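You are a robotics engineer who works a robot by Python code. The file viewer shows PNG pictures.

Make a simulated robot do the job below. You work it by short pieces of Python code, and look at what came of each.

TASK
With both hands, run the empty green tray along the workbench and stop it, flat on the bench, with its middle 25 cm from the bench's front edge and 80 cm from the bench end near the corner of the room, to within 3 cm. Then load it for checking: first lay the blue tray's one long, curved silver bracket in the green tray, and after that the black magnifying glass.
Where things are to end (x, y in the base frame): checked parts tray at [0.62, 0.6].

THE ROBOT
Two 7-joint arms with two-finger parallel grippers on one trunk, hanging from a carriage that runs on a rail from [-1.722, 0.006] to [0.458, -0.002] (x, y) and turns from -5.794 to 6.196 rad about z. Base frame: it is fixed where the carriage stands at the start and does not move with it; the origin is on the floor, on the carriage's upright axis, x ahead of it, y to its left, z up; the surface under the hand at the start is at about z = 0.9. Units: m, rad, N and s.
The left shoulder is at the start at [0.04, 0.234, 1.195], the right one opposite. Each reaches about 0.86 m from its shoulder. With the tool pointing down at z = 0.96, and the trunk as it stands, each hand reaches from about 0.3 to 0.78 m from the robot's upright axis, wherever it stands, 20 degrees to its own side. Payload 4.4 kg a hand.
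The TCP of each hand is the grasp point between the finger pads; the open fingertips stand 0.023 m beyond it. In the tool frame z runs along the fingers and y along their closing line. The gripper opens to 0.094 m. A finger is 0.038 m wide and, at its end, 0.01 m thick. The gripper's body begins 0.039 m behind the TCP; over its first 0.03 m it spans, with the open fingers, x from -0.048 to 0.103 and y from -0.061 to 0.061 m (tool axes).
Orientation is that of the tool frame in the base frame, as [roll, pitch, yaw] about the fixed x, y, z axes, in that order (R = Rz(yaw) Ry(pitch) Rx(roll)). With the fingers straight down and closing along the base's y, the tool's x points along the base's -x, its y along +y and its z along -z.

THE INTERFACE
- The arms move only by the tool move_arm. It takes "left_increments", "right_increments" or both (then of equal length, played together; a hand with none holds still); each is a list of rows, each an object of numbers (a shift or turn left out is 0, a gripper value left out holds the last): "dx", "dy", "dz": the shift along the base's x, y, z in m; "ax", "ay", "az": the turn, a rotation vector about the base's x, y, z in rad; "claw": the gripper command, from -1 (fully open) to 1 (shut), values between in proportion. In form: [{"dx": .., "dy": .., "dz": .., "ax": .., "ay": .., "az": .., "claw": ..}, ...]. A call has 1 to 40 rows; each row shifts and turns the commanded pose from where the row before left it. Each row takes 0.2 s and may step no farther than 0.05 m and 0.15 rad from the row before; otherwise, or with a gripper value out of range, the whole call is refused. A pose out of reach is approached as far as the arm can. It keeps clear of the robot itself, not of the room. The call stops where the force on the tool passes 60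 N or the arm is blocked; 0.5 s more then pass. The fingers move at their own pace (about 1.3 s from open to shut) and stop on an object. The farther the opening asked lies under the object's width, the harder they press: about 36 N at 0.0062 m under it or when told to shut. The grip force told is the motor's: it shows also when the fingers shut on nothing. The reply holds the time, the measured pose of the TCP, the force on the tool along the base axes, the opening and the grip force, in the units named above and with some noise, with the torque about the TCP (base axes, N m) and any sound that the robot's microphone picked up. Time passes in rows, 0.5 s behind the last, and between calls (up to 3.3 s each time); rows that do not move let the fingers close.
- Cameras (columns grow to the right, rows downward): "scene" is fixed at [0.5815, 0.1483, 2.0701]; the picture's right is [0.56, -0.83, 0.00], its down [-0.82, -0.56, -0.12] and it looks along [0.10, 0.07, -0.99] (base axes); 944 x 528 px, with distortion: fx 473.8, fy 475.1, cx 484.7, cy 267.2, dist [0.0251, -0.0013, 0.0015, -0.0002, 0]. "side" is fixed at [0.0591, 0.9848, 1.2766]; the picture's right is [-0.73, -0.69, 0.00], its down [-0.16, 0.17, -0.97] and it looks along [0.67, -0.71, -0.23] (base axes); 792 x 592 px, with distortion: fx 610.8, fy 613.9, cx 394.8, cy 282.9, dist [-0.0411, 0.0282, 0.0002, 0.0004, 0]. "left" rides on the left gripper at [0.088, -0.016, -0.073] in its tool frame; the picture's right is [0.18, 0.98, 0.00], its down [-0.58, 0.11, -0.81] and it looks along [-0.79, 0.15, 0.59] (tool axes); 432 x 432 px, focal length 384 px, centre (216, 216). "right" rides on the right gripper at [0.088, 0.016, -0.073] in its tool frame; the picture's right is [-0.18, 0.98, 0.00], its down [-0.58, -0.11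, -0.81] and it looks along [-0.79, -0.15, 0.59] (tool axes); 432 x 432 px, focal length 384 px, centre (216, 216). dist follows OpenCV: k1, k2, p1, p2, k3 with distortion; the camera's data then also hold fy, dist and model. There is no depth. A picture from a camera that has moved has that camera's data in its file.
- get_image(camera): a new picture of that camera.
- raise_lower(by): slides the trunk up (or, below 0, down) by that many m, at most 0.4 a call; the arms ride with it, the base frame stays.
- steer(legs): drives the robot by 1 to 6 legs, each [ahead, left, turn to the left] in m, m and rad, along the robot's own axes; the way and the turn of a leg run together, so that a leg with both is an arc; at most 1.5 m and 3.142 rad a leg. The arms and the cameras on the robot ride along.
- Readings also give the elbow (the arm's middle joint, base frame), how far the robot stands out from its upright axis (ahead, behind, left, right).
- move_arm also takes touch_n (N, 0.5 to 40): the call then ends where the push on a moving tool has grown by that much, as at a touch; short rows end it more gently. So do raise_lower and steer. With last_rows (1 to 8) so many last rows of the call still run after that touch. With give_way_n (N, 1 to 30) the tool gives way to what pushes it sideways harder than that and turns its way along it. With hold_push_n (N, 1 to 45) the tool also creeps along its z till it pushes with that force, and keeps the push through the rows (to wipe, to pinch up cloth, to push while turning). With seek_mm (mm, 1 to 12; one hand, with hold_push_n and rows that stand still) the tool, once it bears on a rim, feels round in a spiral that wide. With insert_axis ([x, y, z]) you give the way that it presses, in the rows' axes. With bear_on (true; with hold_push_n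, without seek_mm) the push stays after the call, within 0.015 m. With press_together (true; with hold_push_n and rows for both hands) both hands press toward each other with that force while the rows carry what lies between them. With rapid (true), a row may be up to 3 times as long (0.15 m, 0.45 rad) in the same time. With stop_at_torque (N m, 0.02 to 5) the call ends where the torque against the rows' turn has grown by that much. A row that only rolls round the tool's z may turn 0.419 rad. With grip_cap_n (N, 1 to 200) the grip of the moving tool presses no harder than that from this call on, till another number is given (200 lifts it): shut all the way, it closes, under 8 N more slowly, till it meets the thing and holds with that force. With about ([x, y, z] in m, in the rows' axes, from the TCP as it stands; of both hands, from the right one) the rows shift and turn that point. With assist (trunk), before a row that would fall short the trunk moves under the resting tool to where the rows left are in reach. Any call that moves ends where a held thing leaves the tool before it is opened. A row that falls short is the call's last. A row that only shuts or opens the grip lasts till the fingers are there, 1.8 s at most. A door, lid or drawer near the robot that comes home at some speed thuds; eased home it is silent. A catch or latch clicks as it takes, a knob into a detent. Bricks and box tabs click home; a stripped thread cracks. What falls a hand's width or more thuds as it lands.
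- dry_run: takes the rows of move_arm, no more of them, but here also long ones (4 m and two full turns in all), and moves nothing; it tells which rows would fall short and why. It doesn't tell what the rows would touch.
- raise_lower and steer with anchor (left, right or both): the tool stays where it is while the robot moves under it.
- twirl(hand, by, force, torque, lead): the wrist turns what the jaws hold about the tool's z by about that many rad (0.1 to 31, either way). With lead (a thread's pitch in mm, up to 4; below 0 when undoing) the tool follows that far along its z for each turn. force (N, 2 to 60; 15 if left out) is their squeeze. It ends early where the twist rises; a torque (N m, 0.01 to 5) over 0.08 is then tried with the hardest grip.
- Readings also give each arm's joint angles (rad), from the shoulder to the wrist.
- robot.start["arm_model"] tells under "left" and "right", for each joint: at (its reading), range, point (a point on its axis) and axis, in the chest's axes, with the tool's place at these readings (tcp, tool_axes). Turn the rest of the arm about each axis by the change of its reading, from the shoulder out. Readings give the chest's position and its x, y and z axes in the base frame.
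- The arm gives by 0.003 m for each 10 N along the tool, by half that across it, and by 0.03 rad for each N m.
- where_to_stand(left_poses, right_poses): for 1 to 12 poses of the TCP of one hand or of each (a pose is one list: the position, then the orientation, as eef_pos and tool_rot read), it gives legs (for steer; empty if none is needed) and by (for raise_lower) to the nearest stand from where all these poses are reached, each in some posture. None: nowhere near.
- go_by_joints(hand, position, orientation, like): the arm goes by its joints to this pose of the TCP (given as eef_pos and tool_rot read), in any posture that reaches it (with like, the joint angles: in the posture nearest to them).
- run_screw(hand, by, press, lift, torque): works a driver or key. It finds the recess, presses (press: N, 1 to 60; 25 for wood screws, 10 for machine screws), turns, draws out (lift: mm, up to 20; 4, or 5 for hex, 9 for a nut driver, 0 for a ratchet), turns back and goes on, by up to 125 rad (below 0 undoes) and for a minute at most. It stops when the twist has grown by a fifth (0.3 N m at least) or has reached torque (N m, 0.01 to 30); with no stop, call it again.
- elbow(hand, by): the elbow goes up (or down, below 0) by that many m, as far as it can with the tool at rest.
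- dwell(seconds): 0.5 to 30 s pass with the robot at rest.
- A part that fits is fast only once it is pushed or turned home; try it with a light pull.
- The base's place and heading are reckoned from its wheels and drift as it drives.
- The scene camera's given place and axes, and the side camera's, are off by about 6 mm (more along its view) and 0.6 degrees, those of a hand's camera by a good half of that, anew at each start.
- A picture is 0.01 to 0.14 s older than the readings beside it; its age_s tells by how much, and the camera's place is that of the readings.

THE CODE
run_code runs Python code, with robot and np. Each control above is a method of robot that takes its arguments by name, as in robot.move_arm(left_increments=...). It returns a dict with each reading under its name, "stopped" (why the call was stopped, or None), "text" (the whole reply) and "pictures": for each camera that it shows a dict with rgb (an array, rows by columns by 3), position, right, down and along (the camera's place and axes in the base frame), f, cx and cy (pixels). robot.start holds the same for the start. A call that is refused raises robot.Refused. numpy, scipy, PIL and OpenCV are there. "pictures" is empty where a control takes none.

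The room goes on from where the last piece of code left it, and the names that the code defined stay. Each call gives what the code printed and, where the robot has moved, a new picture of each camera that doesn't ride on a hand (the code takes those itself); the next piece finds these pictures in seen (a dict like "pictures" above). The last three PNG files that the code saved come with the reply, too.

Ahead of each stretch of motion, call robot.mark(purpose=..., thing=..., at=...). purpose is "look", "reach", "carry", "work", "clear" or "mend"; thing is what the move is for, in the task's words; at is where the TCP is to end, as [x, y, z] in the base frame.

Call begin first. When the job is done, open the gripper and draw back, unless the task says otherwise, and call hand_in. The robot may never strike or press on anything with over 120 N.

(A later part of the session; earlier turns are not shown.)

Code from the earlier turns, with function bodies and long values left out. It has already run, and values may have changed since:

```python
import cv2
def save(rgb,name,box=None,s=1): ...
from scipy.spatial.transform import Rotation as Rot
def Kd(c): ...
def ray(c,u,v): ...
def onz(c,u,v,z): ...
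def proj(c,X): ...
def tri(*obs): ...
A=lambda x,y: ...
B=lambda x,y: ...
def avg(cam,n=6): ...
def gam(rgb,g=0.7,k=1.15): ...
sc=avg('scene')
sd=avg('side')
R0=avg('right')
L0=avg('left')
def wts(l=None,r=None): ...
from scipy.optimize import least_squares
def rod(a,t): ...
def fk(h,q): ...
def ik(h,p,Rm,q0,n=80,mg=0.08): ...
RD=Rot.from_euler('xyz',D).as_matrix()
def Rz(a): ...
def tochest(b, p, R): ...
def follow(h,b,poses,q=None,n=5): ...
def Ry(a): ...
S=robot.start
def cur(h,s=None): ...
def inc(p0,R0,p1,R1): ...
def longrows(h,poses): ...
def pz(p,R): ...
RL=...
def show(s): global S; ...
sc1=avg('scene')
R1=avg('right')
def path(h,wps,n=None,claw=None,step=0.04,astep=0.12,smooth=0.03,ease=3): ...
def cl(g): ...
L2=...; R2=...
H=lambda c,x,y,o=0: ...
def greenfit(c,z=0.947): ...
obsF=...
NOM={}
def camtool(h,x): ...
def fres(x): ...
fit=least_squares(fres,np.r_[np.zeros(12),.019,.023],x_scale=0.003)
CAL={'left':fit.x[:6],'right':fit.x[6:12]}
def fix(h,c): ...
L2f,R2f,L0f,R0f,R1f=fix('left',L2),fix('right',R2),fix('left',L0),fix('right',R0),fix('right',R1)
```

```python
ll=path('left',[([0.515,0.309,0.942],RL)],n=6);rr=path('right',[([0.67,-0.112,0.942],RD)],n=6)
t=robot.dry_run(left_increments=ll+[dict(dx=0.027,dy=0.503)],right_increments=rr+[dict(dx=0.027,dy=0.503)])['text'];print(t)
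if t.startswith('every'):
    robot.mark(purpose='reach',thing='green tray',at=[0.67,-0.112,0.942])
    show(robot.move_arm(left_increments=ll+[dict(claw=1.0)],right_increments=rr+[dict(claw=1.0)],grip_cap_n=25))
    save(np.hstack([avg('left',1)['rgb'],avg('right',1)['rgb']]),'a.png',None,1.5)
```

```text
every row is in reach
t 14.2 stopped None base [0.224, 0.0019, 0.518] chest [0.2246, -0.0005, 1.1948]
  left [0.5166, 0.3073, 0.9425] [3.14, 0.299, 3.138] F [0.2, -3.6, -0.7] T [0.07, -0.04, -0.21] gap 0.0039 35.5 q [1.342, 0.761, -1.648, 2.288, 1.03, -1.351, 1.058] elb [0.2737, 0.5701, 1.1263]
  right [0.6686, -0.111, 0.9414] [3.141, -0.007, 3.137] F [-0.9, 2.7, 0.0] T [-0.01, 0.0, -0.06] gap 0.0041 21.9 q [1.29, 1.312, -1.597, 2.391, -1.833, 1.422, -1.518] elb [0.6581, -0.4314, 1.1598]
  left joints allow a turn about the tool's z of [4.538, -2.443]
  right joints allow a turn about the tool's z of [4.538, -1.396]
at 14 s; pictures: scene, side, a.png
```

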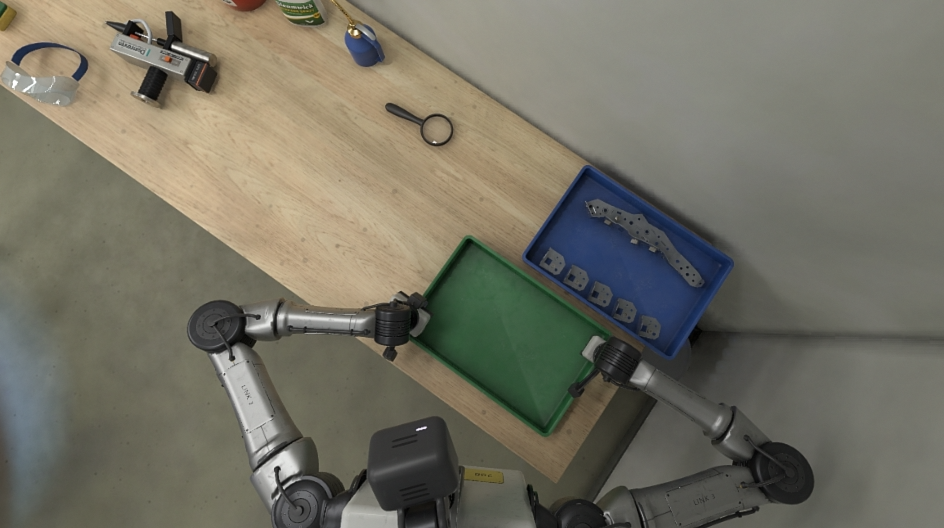

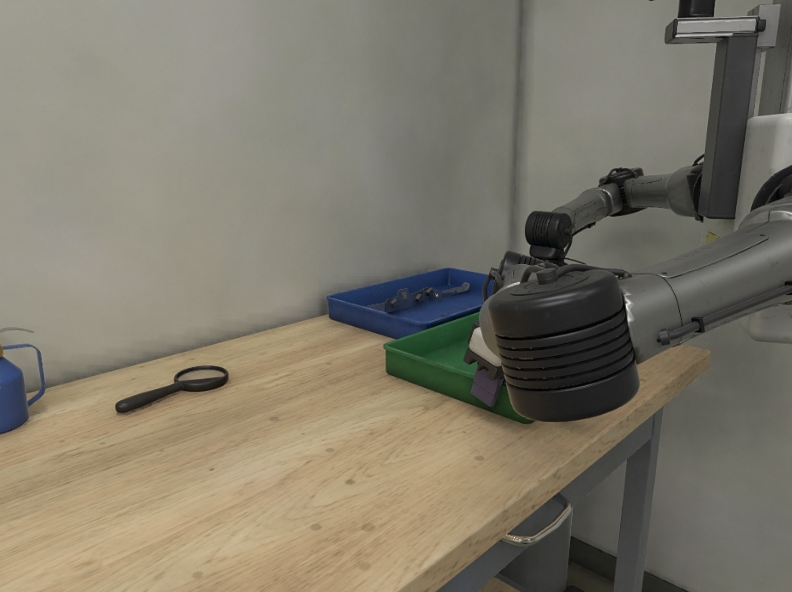

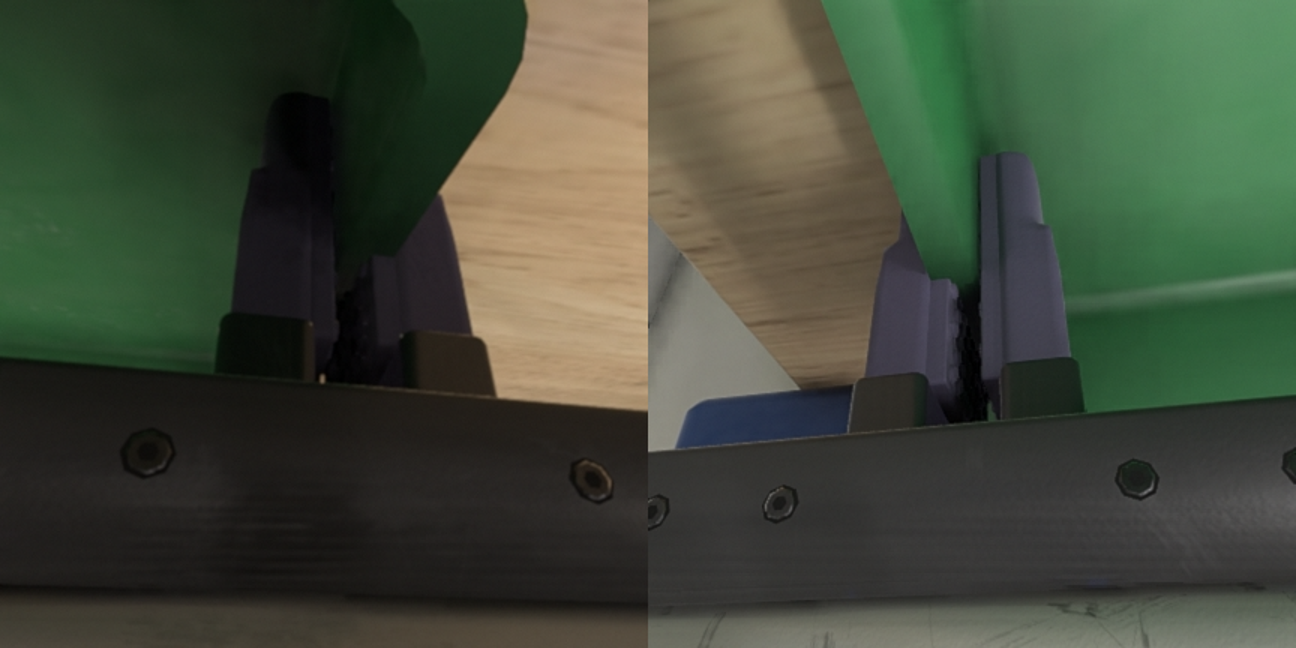

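```python
n=24;w=np.array([min(1,(i+0.7)/4,(n-i-0.5)/4) for i in range(n)]);u=np.r_[0,np.cumsum(w)/w.sum()]
ys=0.503*u;v=np.clip((u-0.35)/0.65,0,1);xs=0.027*v*v*(3-2*v)
rows=[dict(dx=float(a),dy=float(c)) for a,c in zip(np.diff(xs),np.diff(ys))];rows[0]['dz']=-0.001
t=robot.dry_run(left_increments=rows,right_increments=rows)['text'];print(t)
if t.startswith('every'):
    robot.mark(purpose='carry',thing='green tray',at=[0.696,0.392,0.941])
    show(robot.move_arm(left_increments=rows,right_increments=rows))
    c=avg('scene',2);print(greenfit(c))
```

```text
every row is in reach
t 19.5 stopped None base [0.224, 0.0019, 0.518] chest [0.2248, -0.0006, 1.1946]
  left [0.5439, 0.808, 0.9418] [-3.14, 0.303, 3.135] F [1.7, -6.0, -0.2] T [0.03, -0.13, -0.3] gap 0.0039 22.0 q [1.377, 0.759, -1.464, 0.545, 1.74, -1.218, -0.799] elb [0.2763, 0.5705, 1.1404]
  right [0.695, 0.3919, 0.9398] [3.14, -0.01, 3.134] F [-1.8, 5.5, 0.3] T [0.1, 0.38, -0.3] gap 0.0041 21.9 q [1.403, -0.154, -1.555, 0.827, -1.71, 1.489, -1.63] elb [0.6428, 0.07, 1.1329]
  left joints allow a turn about the tool's z of [2.094, -3.84]
  right joints allow a turn about the tool's z of [4.712, -1.222]
((625.79248046875, 594.697021484375), (425.1306457519531, 284.3346862792969), 88.86827850341797)
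at 19 s; pictures: scene, side
```

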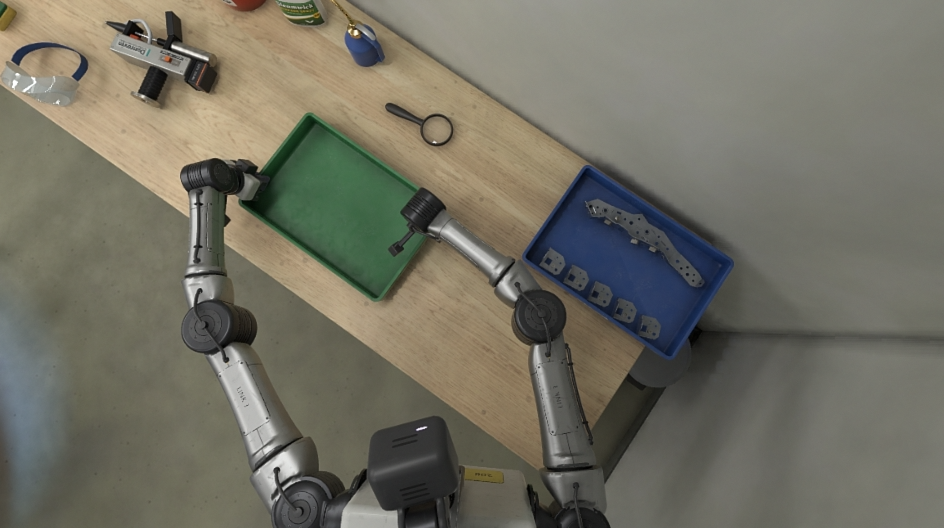

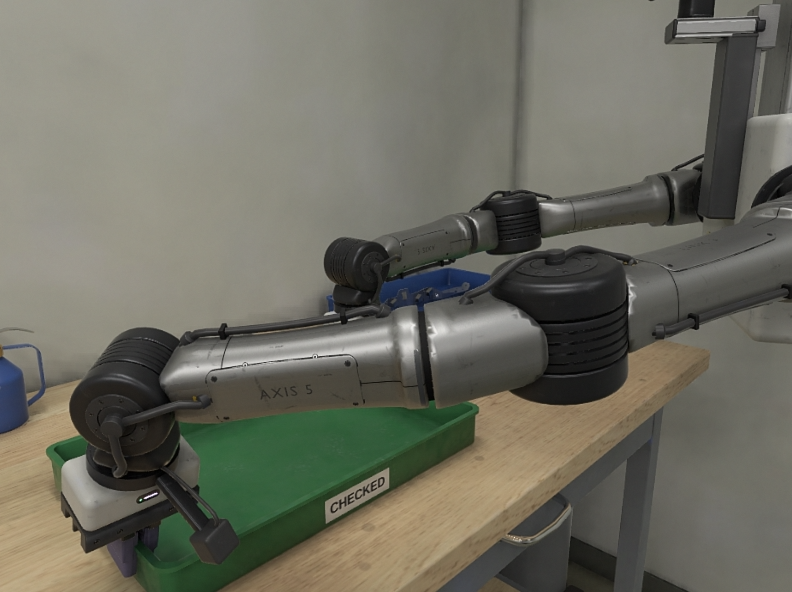

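```python
def ortho(c,x0,x1,y0,y1,z,res=0.0003,grid=0.02,g=0.75):
    ys=np.arange(y1,y0,-res);xs=np.arange(x1,x0,-res)
    Y,X=np.meshgrid(ys,xs);U=proj(c,np.stack([X.ravel(),Y.ravel(),np.full(X.size,z)],1)).reshape(*X.shape,2).astype(np.float32)
    im=cv2.remap(gam(c['rgb'],g,1.1).astype(np.uint8),U[...,0],U[...,1],cv2.INTER_CUBIC)
    ov=im.copy()
    for y in np.arange(np.ceil(y0/grid)*grid,y1,grid):
        u=int(round((y1-y)/res));cv2.line(ov,(u,0),(u,im.shape[0]),(255,255,0),1)
    for x in np.arange(np.ceil(x0/grid)*grid,x1,grid):
        v=int(round((x1-x)/res));cv2.line(ov,(0,v),(im.shape[1],v),(255,255,0),1)
    im=cv2.addWeighted(im,0.8,ov,0.2,0)
    for y in np.arange(np.ceil(y0/grid)*grid,y1,grid): cv2.putText(im,'%.2f'%y,(int((y1-y)/res)-16,12),0,0.4,(255,255,0))
    for x in np.arange(np.ceil(x0/grid)*grid,x1,grid): cv2.putText(im,'%.2f'%x,(0,int((x1-x)/res)+4),0,0.4,(255,255,0))
    return im
save(ortho(sc,0.88,1.05,-0.24,0.16,0.905),'a.png')
A9=lambda x,y:(sc,575+(x+.5)/9-.5,185+(y+.5)/9-.5)
B10=lambda x,y:(sd,355+(x+.5)/10-.5,270+(y+.5)/10-.5)
C5=lambda x,y:(R0f,120+(x+.5)/5-.5,210+(y+.5)/5-.5)
for nm,a,b_,c in [('blk1',(293,337),(385,315),(918,198)),('blk2',(535,507),(633,265),(654,211)),('blk3',(700,578),(740,200),(510,250)),('tabtop',(385,348),(485,188),(803,276)),('endhole',(1128,886),(1108,152),(80,258))]:
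    print(nm,tri(A9(*a),B10(*b_),C5(*c)),tri(A9(*a),C5(*c))[0])
save(ortho(sc,0.84,1.06,0.46,0.86,0.908),'b.png')
RB=Rz(np.pi/2-np.pi)@RD;print(pz([0,0,0],RB))
q=np.array(S['right_joint angles'])
o=follow('right',(0.224,0.518,1.195),[([0.70,0.38,1.0],RD),([0.94,-0.02,1.02],RB),([0.94,-0.03,0.935],RB)],q)
for hd in (1.35,1.5,1.6):
    o+=follow('right',(0.224,hd,1.195),[([0.67,0.62,0.935],RB)],o[2][1])
    o+=follow('right',(0.455,hd,1.195),[([0.91,0.6,0.925],RB),([0.56,0.62,0.93],RB)],o[-1][1])
for k in o:print(round(k[0],4),k[1],k[2][3])
```

```text
blk1 (array([0.9538, 0.0442, 0.9294]), [0.005, 0.0019, 0.0057]) [0.9552 0.044  0.9261]
blk2 (array([ 0.952 , -0.0355,  0.9258]), [0.005, 0.0021, 0.0061]) [ 0.9545 -0.0359  0.9212]
blk3 (array([ 0.9589, -0.0817,  0.931 ]), [0.0047, 0.0027, 0.0063]) [ 0.962  -0.0826  0.9253]
tabtop (array([0.9556, 0.0147, 0.9515]), [0.0059, 0.0038, 0.0044]) [0.9624 0.0153 0.9431]
endhole (array([ 0.9573, -0.2237,  0.9181]), [0.0042, 0.003, 0.0057]) [ 0.9601 -0.2257  0.9123]
[0.0, 0.0, 0.0, 3.141592653589793, 0.0, 1.5707963267948966]
0.0001 [ 1.4864 -0.0897 -1.5185  0.9486 -1.6742  1.5703 -1.5877] [0.6634 0.0551 1.1655]
0.0002 [ 1.4681  0.8502 -1.4364  1.3392 -1.65    1.6108 -0.57  ] [ 0.7381 -0.2771  1.1715]
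0.0003 [ 1.341   0.8524 -1.4708  1.3117 -1.6982  1.4614 -0.5944] [ 0.7333 -0.2805  1.1366]
0.0001 [ 1.3807  0.4502 -1.4468  0.766  -1.7187  1.4756  0.0913] [0.6688 0.2949 1.1326]
0.0001 [ 1.3557  0.5307 -1.4491  0.8928 -1.7227  1.4641  0.138 ] [0.9239 0.2757 1.1265]
0.0002 [ 1.361   0.0087 -1.4914  0.9305 -1.7852  1.507   0.6995] [0.7456 0.352  1.1194]
0.0003 [ 1.3471  0.7394 -1.4355  1.0339 -1.7042  1.4725  0.2189] [0.7101 0.2975 1.1332]
0.0 [ 1.321   0.8043 -1.4374  1.125  -1.7063  1.4537  0.2462] [0.9587 0.2795 1.1293]
0.0001 [ 1.3484  0.2532 -1.4801  1.1651 -1.7821  1.517   0.8369] [0.7807 0.3798 1.1161]
0.0003 [ 1.3209  0.9162 -1.4283  1.1669 -1.688   1.4594  0.2755] [0.7281 0.3007 1.1369]
0.0 [ 1.2933  0.9761 -1.4313  1.2456 -1.6885  1.4353  0.2957] [0.9742 0.283  1.1347]
0.0001 [ 1.3378  0.4091 -1.4727  1.2981 -1.7777  1.5174  0.9132] [0.7984 0.3973 1.1158]
at 19 s; pictures: a.png, b.png
```

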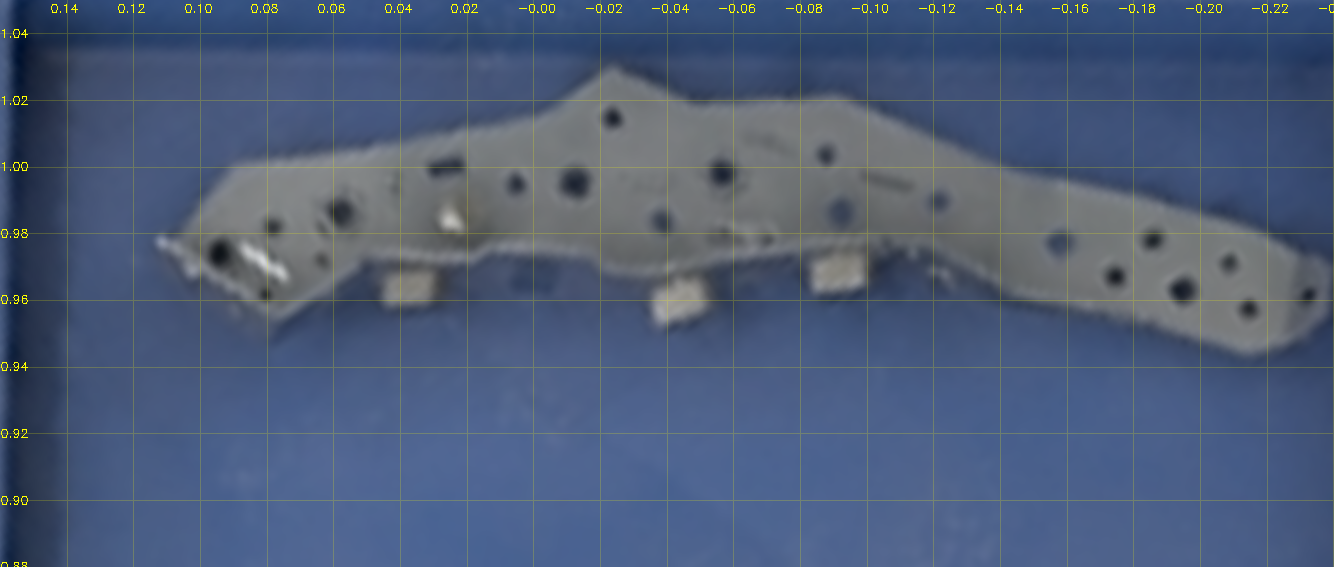

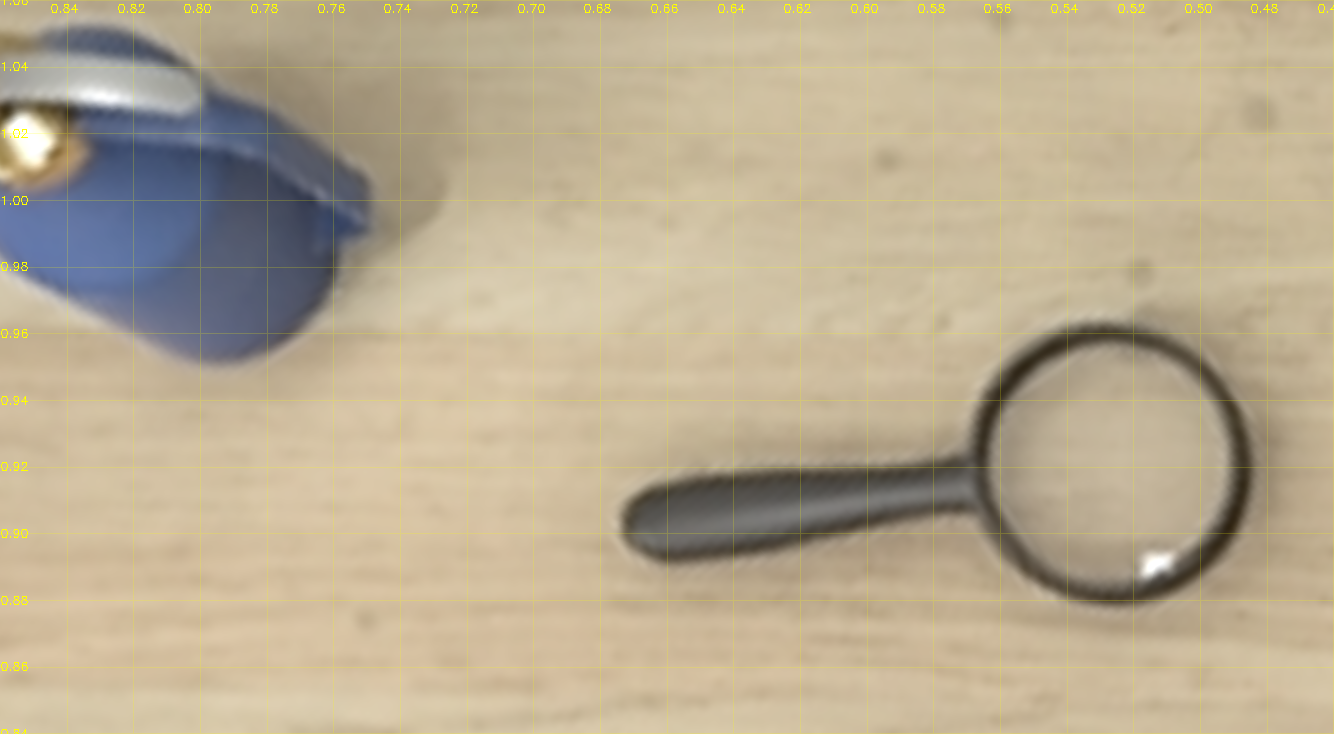

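```python
pl,_=cur('left');pr,_=cur('right')
rr=path('right',[(pr+[0,0,0.085],RD),([0.93,0.02,1.05],RB),([0.961,-0.036,1.0],RB)],smooth=0.02)
ll=path('left',[(pl+[-0.012,-0.002,0.09],RL),([0.36,0.48,1.08],RL)],n=len(rr),smooth=0.02)
rr=[dict(claw=cl(0.045))]+rr;ll=[dict(claw=cl(0.045))]+ll
t=robot.dry_run(left_increments=ll,right_increments=rr)['text'];print(len(rr),t)
if t.startswith('every'):
    robot.mark(purpose='clear',thing='green tray',at=[float(v) for v in pr])
    s=robot.move_arm(left_increments=ll[:1],right_increments=rr[:1]);print(s['left_finger_gap'],s['right_finger_gap'],s['stopped'])
    if min(s['left_finger_gap'],s['right_finger_gap'])>0.035:
        robot.mark(purpose='reach',thing='long, curved silver bracket',at=[0.961,-0.036,1.0])
        show(robot.move_arm(left_increments=ll[1:],right_increments=rr[1:]))
        R3=fix('right',avg('right',4));save(R3['rgb'],'a.png',None,3)
        sd3=avg('side',4);save(gam(sd3['rgb']),'b.png',(340,190,520,340),6)
        print(greenfit(avg('scene',2)))
```

```text
22 every row is in reach
0.0449 0.0445 None
t 25.6 stopped None base [0.224, 0.0019, 0.518] chest [0.2247, -0.0005, 1.1947]
  left [0.3584, 0.4827, 1.0788] [3.138, 0.292, -3.135] F [-0.8, 0.6, 0.2] T [0.02, 0.0, 0.01] gap 0.0449 0.1 q [1.524, 1.527, -1.375, 2.412, 1.566, -1.401, 0.386] elb [-0.0018, 0.5684, 1.1971]
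  right [0.9649, -0.0367, 1.0011] [-3.136, 0.006, 1.579] F [-0.3, -0.3, 0.6] T [-0.03, -0.02, 0.04] gap 0.0445 0.1 q [1.443, 0.836, -1.442, 1.225, -1.66, 1.581, -0.677] elb [0.7386, -0.2702, 1.164]
  left joints allow a turn about the tool's z of [3.316, -2.618]
  right joints allow a turn about the tool's z of [3.665, -2.269]
((625.909423828125, 594.3786010742188), (425.6777648925781, 284.181884765625), 88.89232635498047)
at 26 s; pictures: scene, side, a.png, b.png
```

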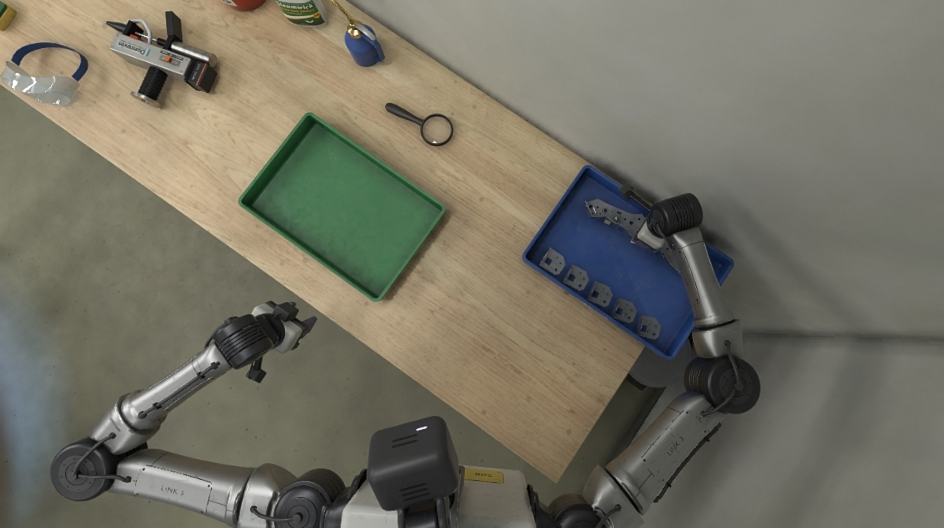

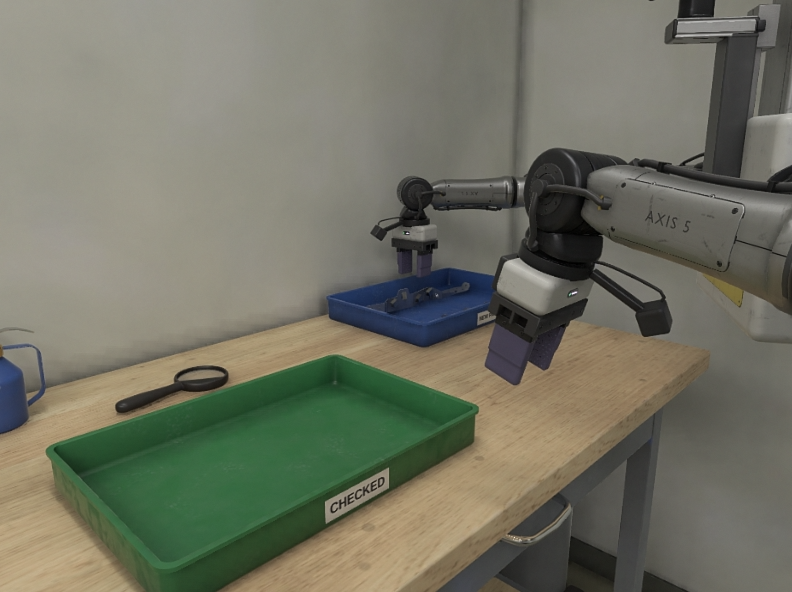

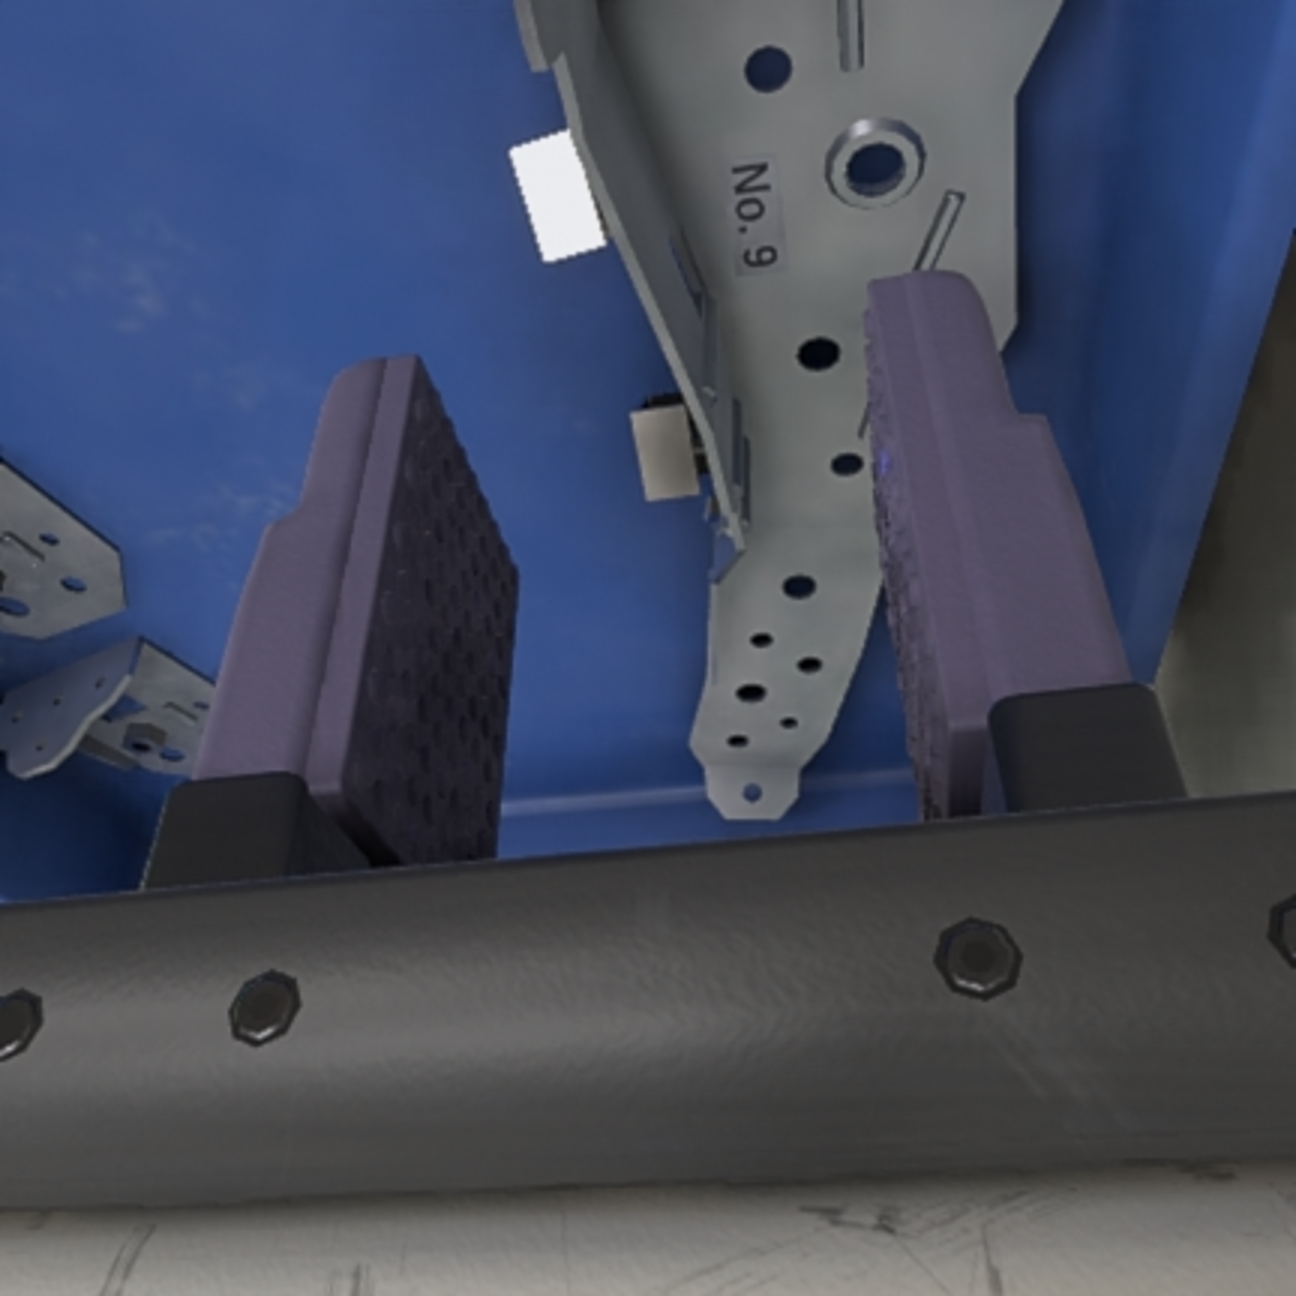

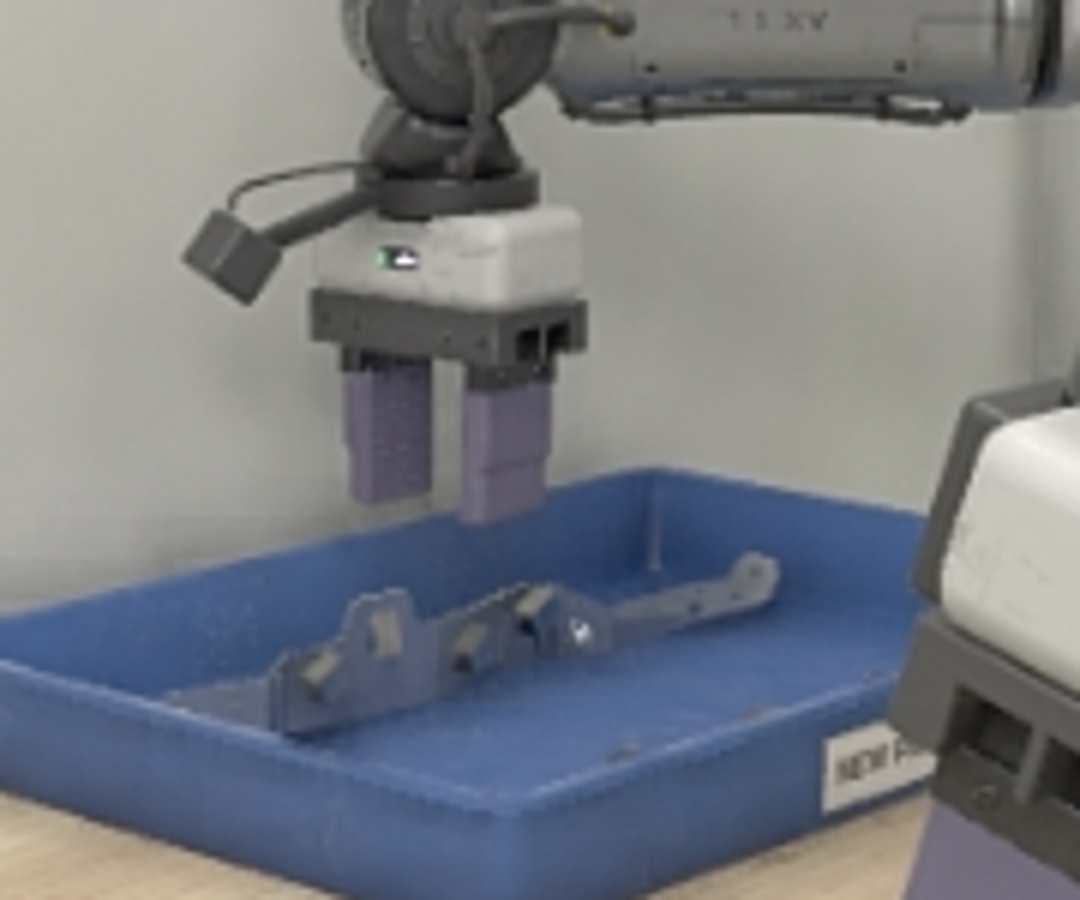

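```python
T3=lambda c,x,y:(c,(x+.5)/3-.5,(y+.5)/3-.5)
for nm,a,c,d in [('blk2',(535,507),(654,211),(558,195)),('blk3',(700,578),(510,250),(665,452)),('endhole',(1128,886),(80,258),(752,792)),('bighole',(1011,804),(188,227),(751,692)),('h2',(922,686),(308,230),(799,586))]:
    print(nm,tri(C5(*c),T3(R3,*d)),tri(A9(*a),T3(R3,*d)))
for nm,a,d in [('boss',(647,421),(875,168)),('h',(563,427),(768,68)),('h',(735,525),(818,353))]:
    print(nm,tri(A9(*a),T3(R3,*d)),onz(*T3(R3,*d),0.906))
print('flange foot',[onz(*T3(R3,*d),0.906) for d in [(598,5),(602,45),(690,240),(720,330)]])
for z in (0.925,0.93):print('flange top',[onz(*T3(R3,*d),z) for d in [(558,60),(580,140),(640,280),(700,420)]],'blk',[onz(*T3(R3,*d),z-0.006) for d in [(511,150),(546,262)]])
p,R=cur('right');g=S['right_finger_gap']/2
print((proj(sd3,[p+R@np.array([x,y,0.023]) for x in (0.018,-0.018) for y in (-g-.01,-g,g)])-[340,190]+.5)*6)
save(ortho(R3,0.92,1.04,-0.14,0.02,0.925,res=0.00015,grid=0.01,g=1),'a.png')
```

```text
blk2 (array([ 0.9479, -0.0325,  0.9259]), [0.0026, 0.0026]) (array([ 0.9504, -0.0375,  0.9277]), [0.0034, 0.0034])
blk3 (array([ 0.9549, -0.0782,  0.9308]), [0.0026, 0.0026]) (array([ 0.9575, -0.0848,  0.9304]), [0.0031, 0.0031])
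endhole (array([ 0.9546, -0.2195,  0.9177]), [0.0023, 0.0023]) (array([ 0.9562, -0.2279,  0.9165]), [0.0016, 0.0016])
bighole (array([ 0.9585, -0.1853,  0.9081]), [0.0026, 0.0026]) (array([ 0.9604, -0.1932,  0.907 ]), [0.0019, 0.0019])
h2 (array([ 0.9734, -0.1491,  0.905 ]), [0.0028, 0.0028]) (array([ 0.9758, -0.1574,  0.903 ]), [0.002, 0.002])
boss (array([ 0.996 , -0.0556,  0.9032]), [0.0027, 0.0027]) [ 0.9934 -0.0519  0.906 ]
h (array([ 0.9808, -0.0362,  0.9057]), [0.0031, 0.0031]) [ 0.9787 -0.0335  0.906 ]
h (array([ 0.9849, -0.0912,  0.9026]), [0.0027, 0.0027]) [ 0.9825 -0.0864  0.906 ]
flange foot [array([ 0.9566, -0.0206,  0.906 ]), array([ 0.956, -0.026,  0.906]), array([ 0.9634, -0.0593,  0.906 ]), array([ 0.9659, -0.0782,  0.906 ])]
flange top [array([ 0.9525, -0.0177,  0.925 ]), array([ 0.9528, -0.0286,  0.925 ]), array([ 0.9566, -0.0518,  0.925 ]), array([ 0.9614, -0.081 ,  0.925 ])] blk [array([ 0.942 , -0.0317,  0.919 ]), array([ 0.9422, -0.0503,  0.919 ])]
flange top [array([ 0.9534, -0.0153,  0.93  ]), array([ 0.9537, -0.0258,  0.93  ]), array([ 0.9573, -0.0482,  0.93  ]), array([ 0.9619, -0.0764,  0.93  ])] blk [array([ 0.9432, -0.0289,  0.924 ]), array([ 0.9434, -0.0469,  0.924 ])]
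[[481.6845 524.9763]
 [461.3672 521.1069]
 [373.2911 504.335 ]
 [543.6657 509.1056]
 [523.429  505.3823]
 [435.6553 489.2363]]
at 26 s; pictures: a.png
```

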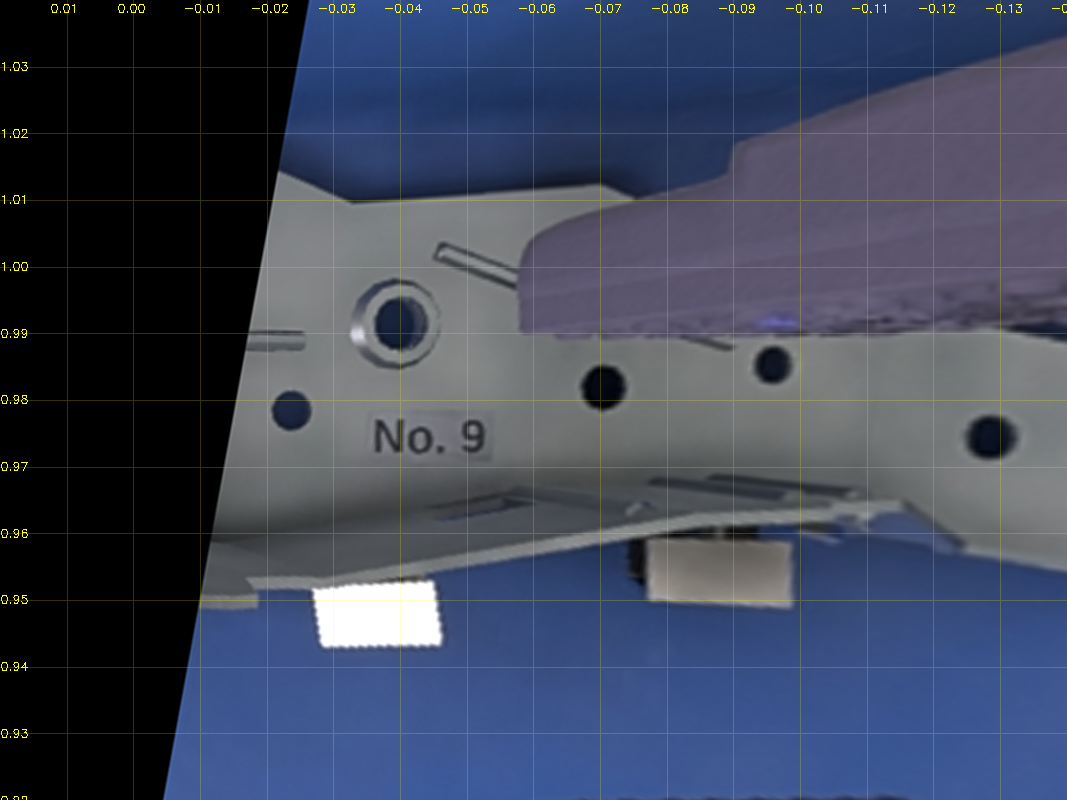

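```python
RG=Rz(0.09)@RB
rr=path('right',[([0.951,-0.036,0.968],RG),([0.951,-0.036,0.935],RG)],n=7,smooth=0.008,claw=cl(0.038))
robot.mark(purpose='reach',thing='long, curved silver bracket',at=[0.951,-0.036,0.935])
show(robot.move_arm(right_increments=rr))
R4=fix('right',avg('right',3));save(gam(R4['rgb'],0.8,1.1),'a.png',None,2)
sd4=avg('side',3);save(gam(sd4['rgb']),'b.png',(340,220,520,340),6)
```

```text
t 27.3 stopped None base [0.224, 0.0019, 0.518] chest [0.2248, -0.0005, 1.1947]
  left [0.3585, 0.4827, 1.0787] [3.14, 0.292, -3.135] F [-0.4, 0.3, -0.6] T [0.06, -0.01, -0.03] gap 0.0449 0.0 q [1.524, 1.527, -1.375, 2.412, 1.567, -1.401, 0.384] elb [-0.0018, 0.5684, 1.1971]
  right [0.9489, -0.0366, 0.9335] [-3.141, 0.005, 1.663] F [-0.4, -0.3, 0.1] T [0.02, 0.01, 0.0] gap 0.0373 0.0 q [1.337, 0.848, -1.463, 1.274, -1.698, 1.464, -0.719] elb [0.7346, -0.2769, 1.1361]
  right joints allow a turn about the tool's z of [3.665, -2.269]
at 27 s; pictures: scene, side, a.png, b.png
```

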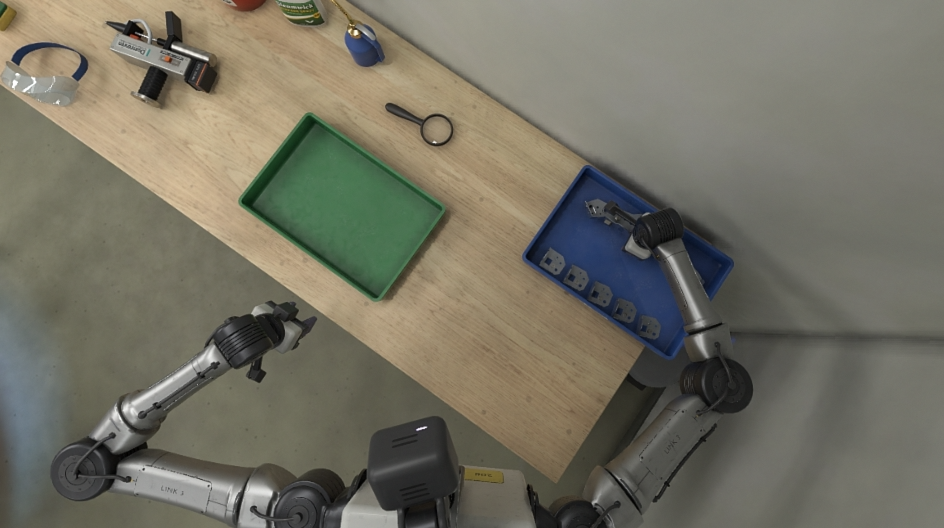

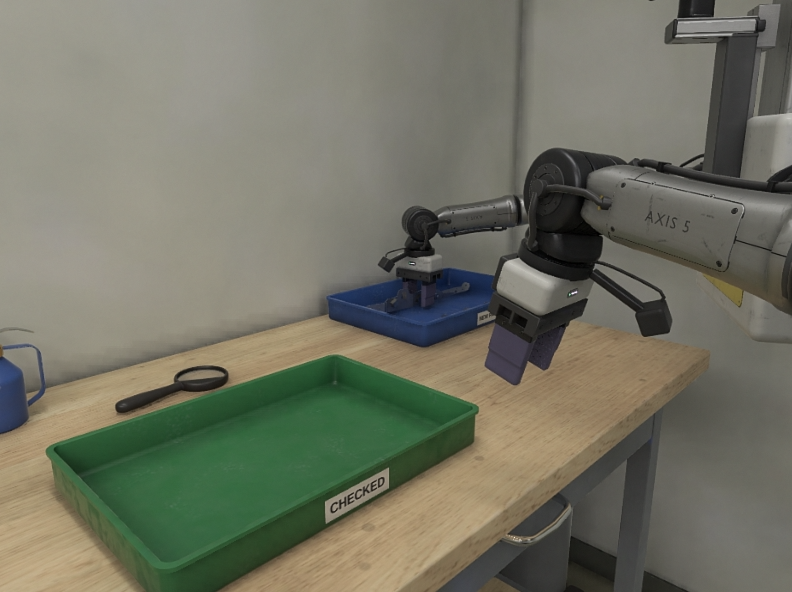

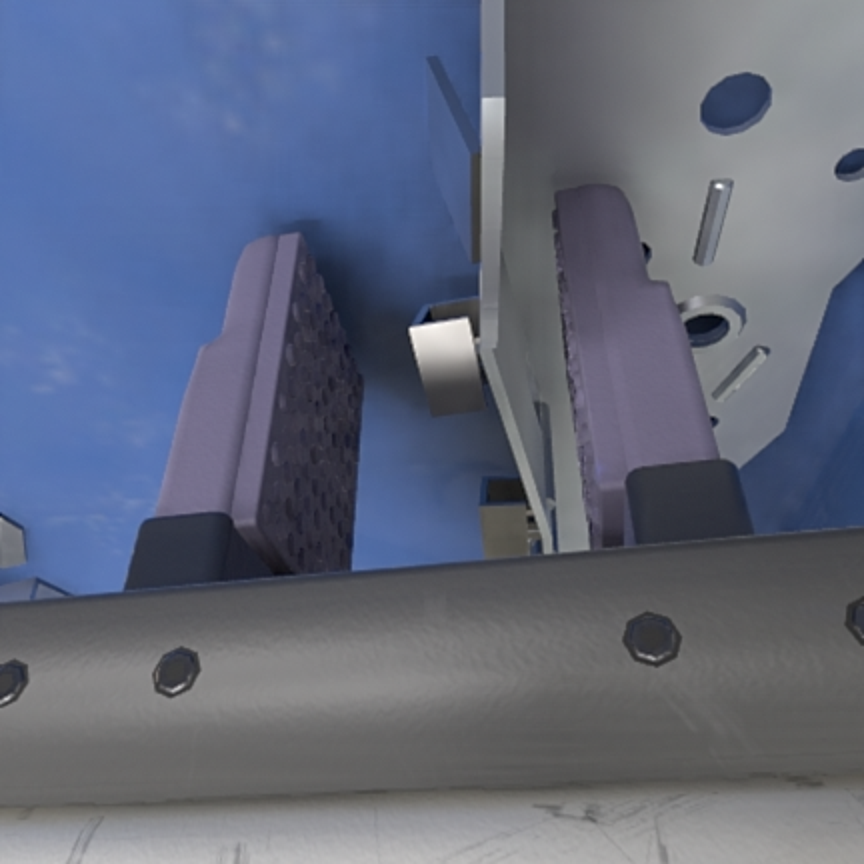

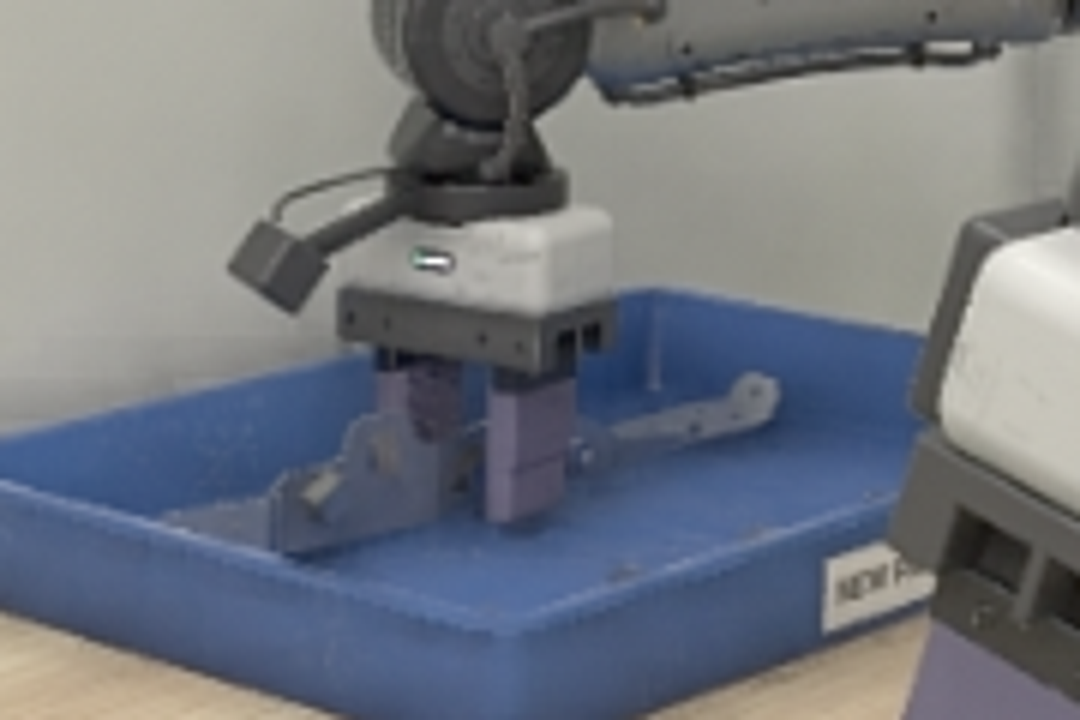

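```python
show(robot.move_arm(right_increments=[dict(dx=0.002,claw=1.0),dict(claw=1.0)]+[dict(dx=0.0)]*3,grip_cap_n=32))
R5=fix('right',avg('right',2));pg,Rg=cur('right')
if 0.004<S['right_finger_gap']<0.02 and S['right_grasp_force']>15:
    robot.mark(purpose='carry',thing='long, curved silver bracket',at=[0.665,0.625,0.934])
    show(robot.move_arm(right_increments=path('right',[(pg+[-0.01,0,0.10],Rg)],n=8)))
R6=fix('right',avg('right',2));save(gam(np.hstack([R5['rgb'],R6['rgb']]),0.8,1.1),'a.png',None,1.7)
sd4=avg('side',3);save(gam(sd4['rgb']),'b.png',(340,190,520,340),5)
sc4=avg('scene',3);save(ortho(sc4,0.85,1.05,-0.26,0.16,1.005,res=0.00035),'c.png')
```

```text
t 28.4 stopped None base [0.224, 0.0019, 0.518] chest [0.2247, -0.0005, 1.1947]
  left [0.3584, 0.4828, 1.0787] [3.14, 0.292, -3.135] F [0.5, 0.6, 0.5] T [0.03, 0.01, -0.02] gap 0.0449 0.0 q [1.524, 1.527, -1.377, 2.412, 1.567, -1.401, 0.384] elb [-0.0018, 0.5684, 1.1971]
  right [0.9515, -0.0354, 0.9332] [3.141, 0.003, 1.665] F [-1.9, -0.3, 1.8] T [-0.02, -0.06, -0.03] gap 0.0154 29.9 q [1.339, 0.843, -1.463, 1.262, -1.7, 1.463, -0.728] elb [0.7361, -0.2791, 1.1352]
  left_mean force [0.12, -0.19, 0.03]
  right_mean force [-0.41, -0.09, 0.48]
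  right joints allow a turn about the tool's z of [3.665, -2.269]
t 30.2 stopped stopped in row 8 (right hand): the held thing left the tool; the commanded pose is now the measured one base [0.224, 0.0019, 0.518] chest [0.2248, -0.0005, 1.1947]
  left [0.3585, 0.4827, 1.0787] [3.14, 0.292, -3.135] F [0.2, -0.2, -0.8] T [0.03, -0.05, 0.0] gap 0.0449 0.1 q [1.524, 1.527, -1.375, 2.412, 1.567, -1.401, 0.384] elb [-0.0018, 0.5684, 1.1971]
  right [0.9412, -0.0356, 1.0338] [3.141, 0.003, 1.665] F [-0.5, -0.9, -0.7] T [0.01, 0.0, 0.02] gap 0.0063 0.1 q [1.477, 0.883, -1.412, 1.36, -1.648, 1.642, -0.675] elb [0.7348, -0.288, 1.1732]
  right joints allow a turn about the tool's z of [3.665, -2.269]
  stopped in row 8 (right hand) the held thing left the tool; the commanded pose is now the measured one
at 30 s; pictures: scene, side, a.png, b.png, c.png
```

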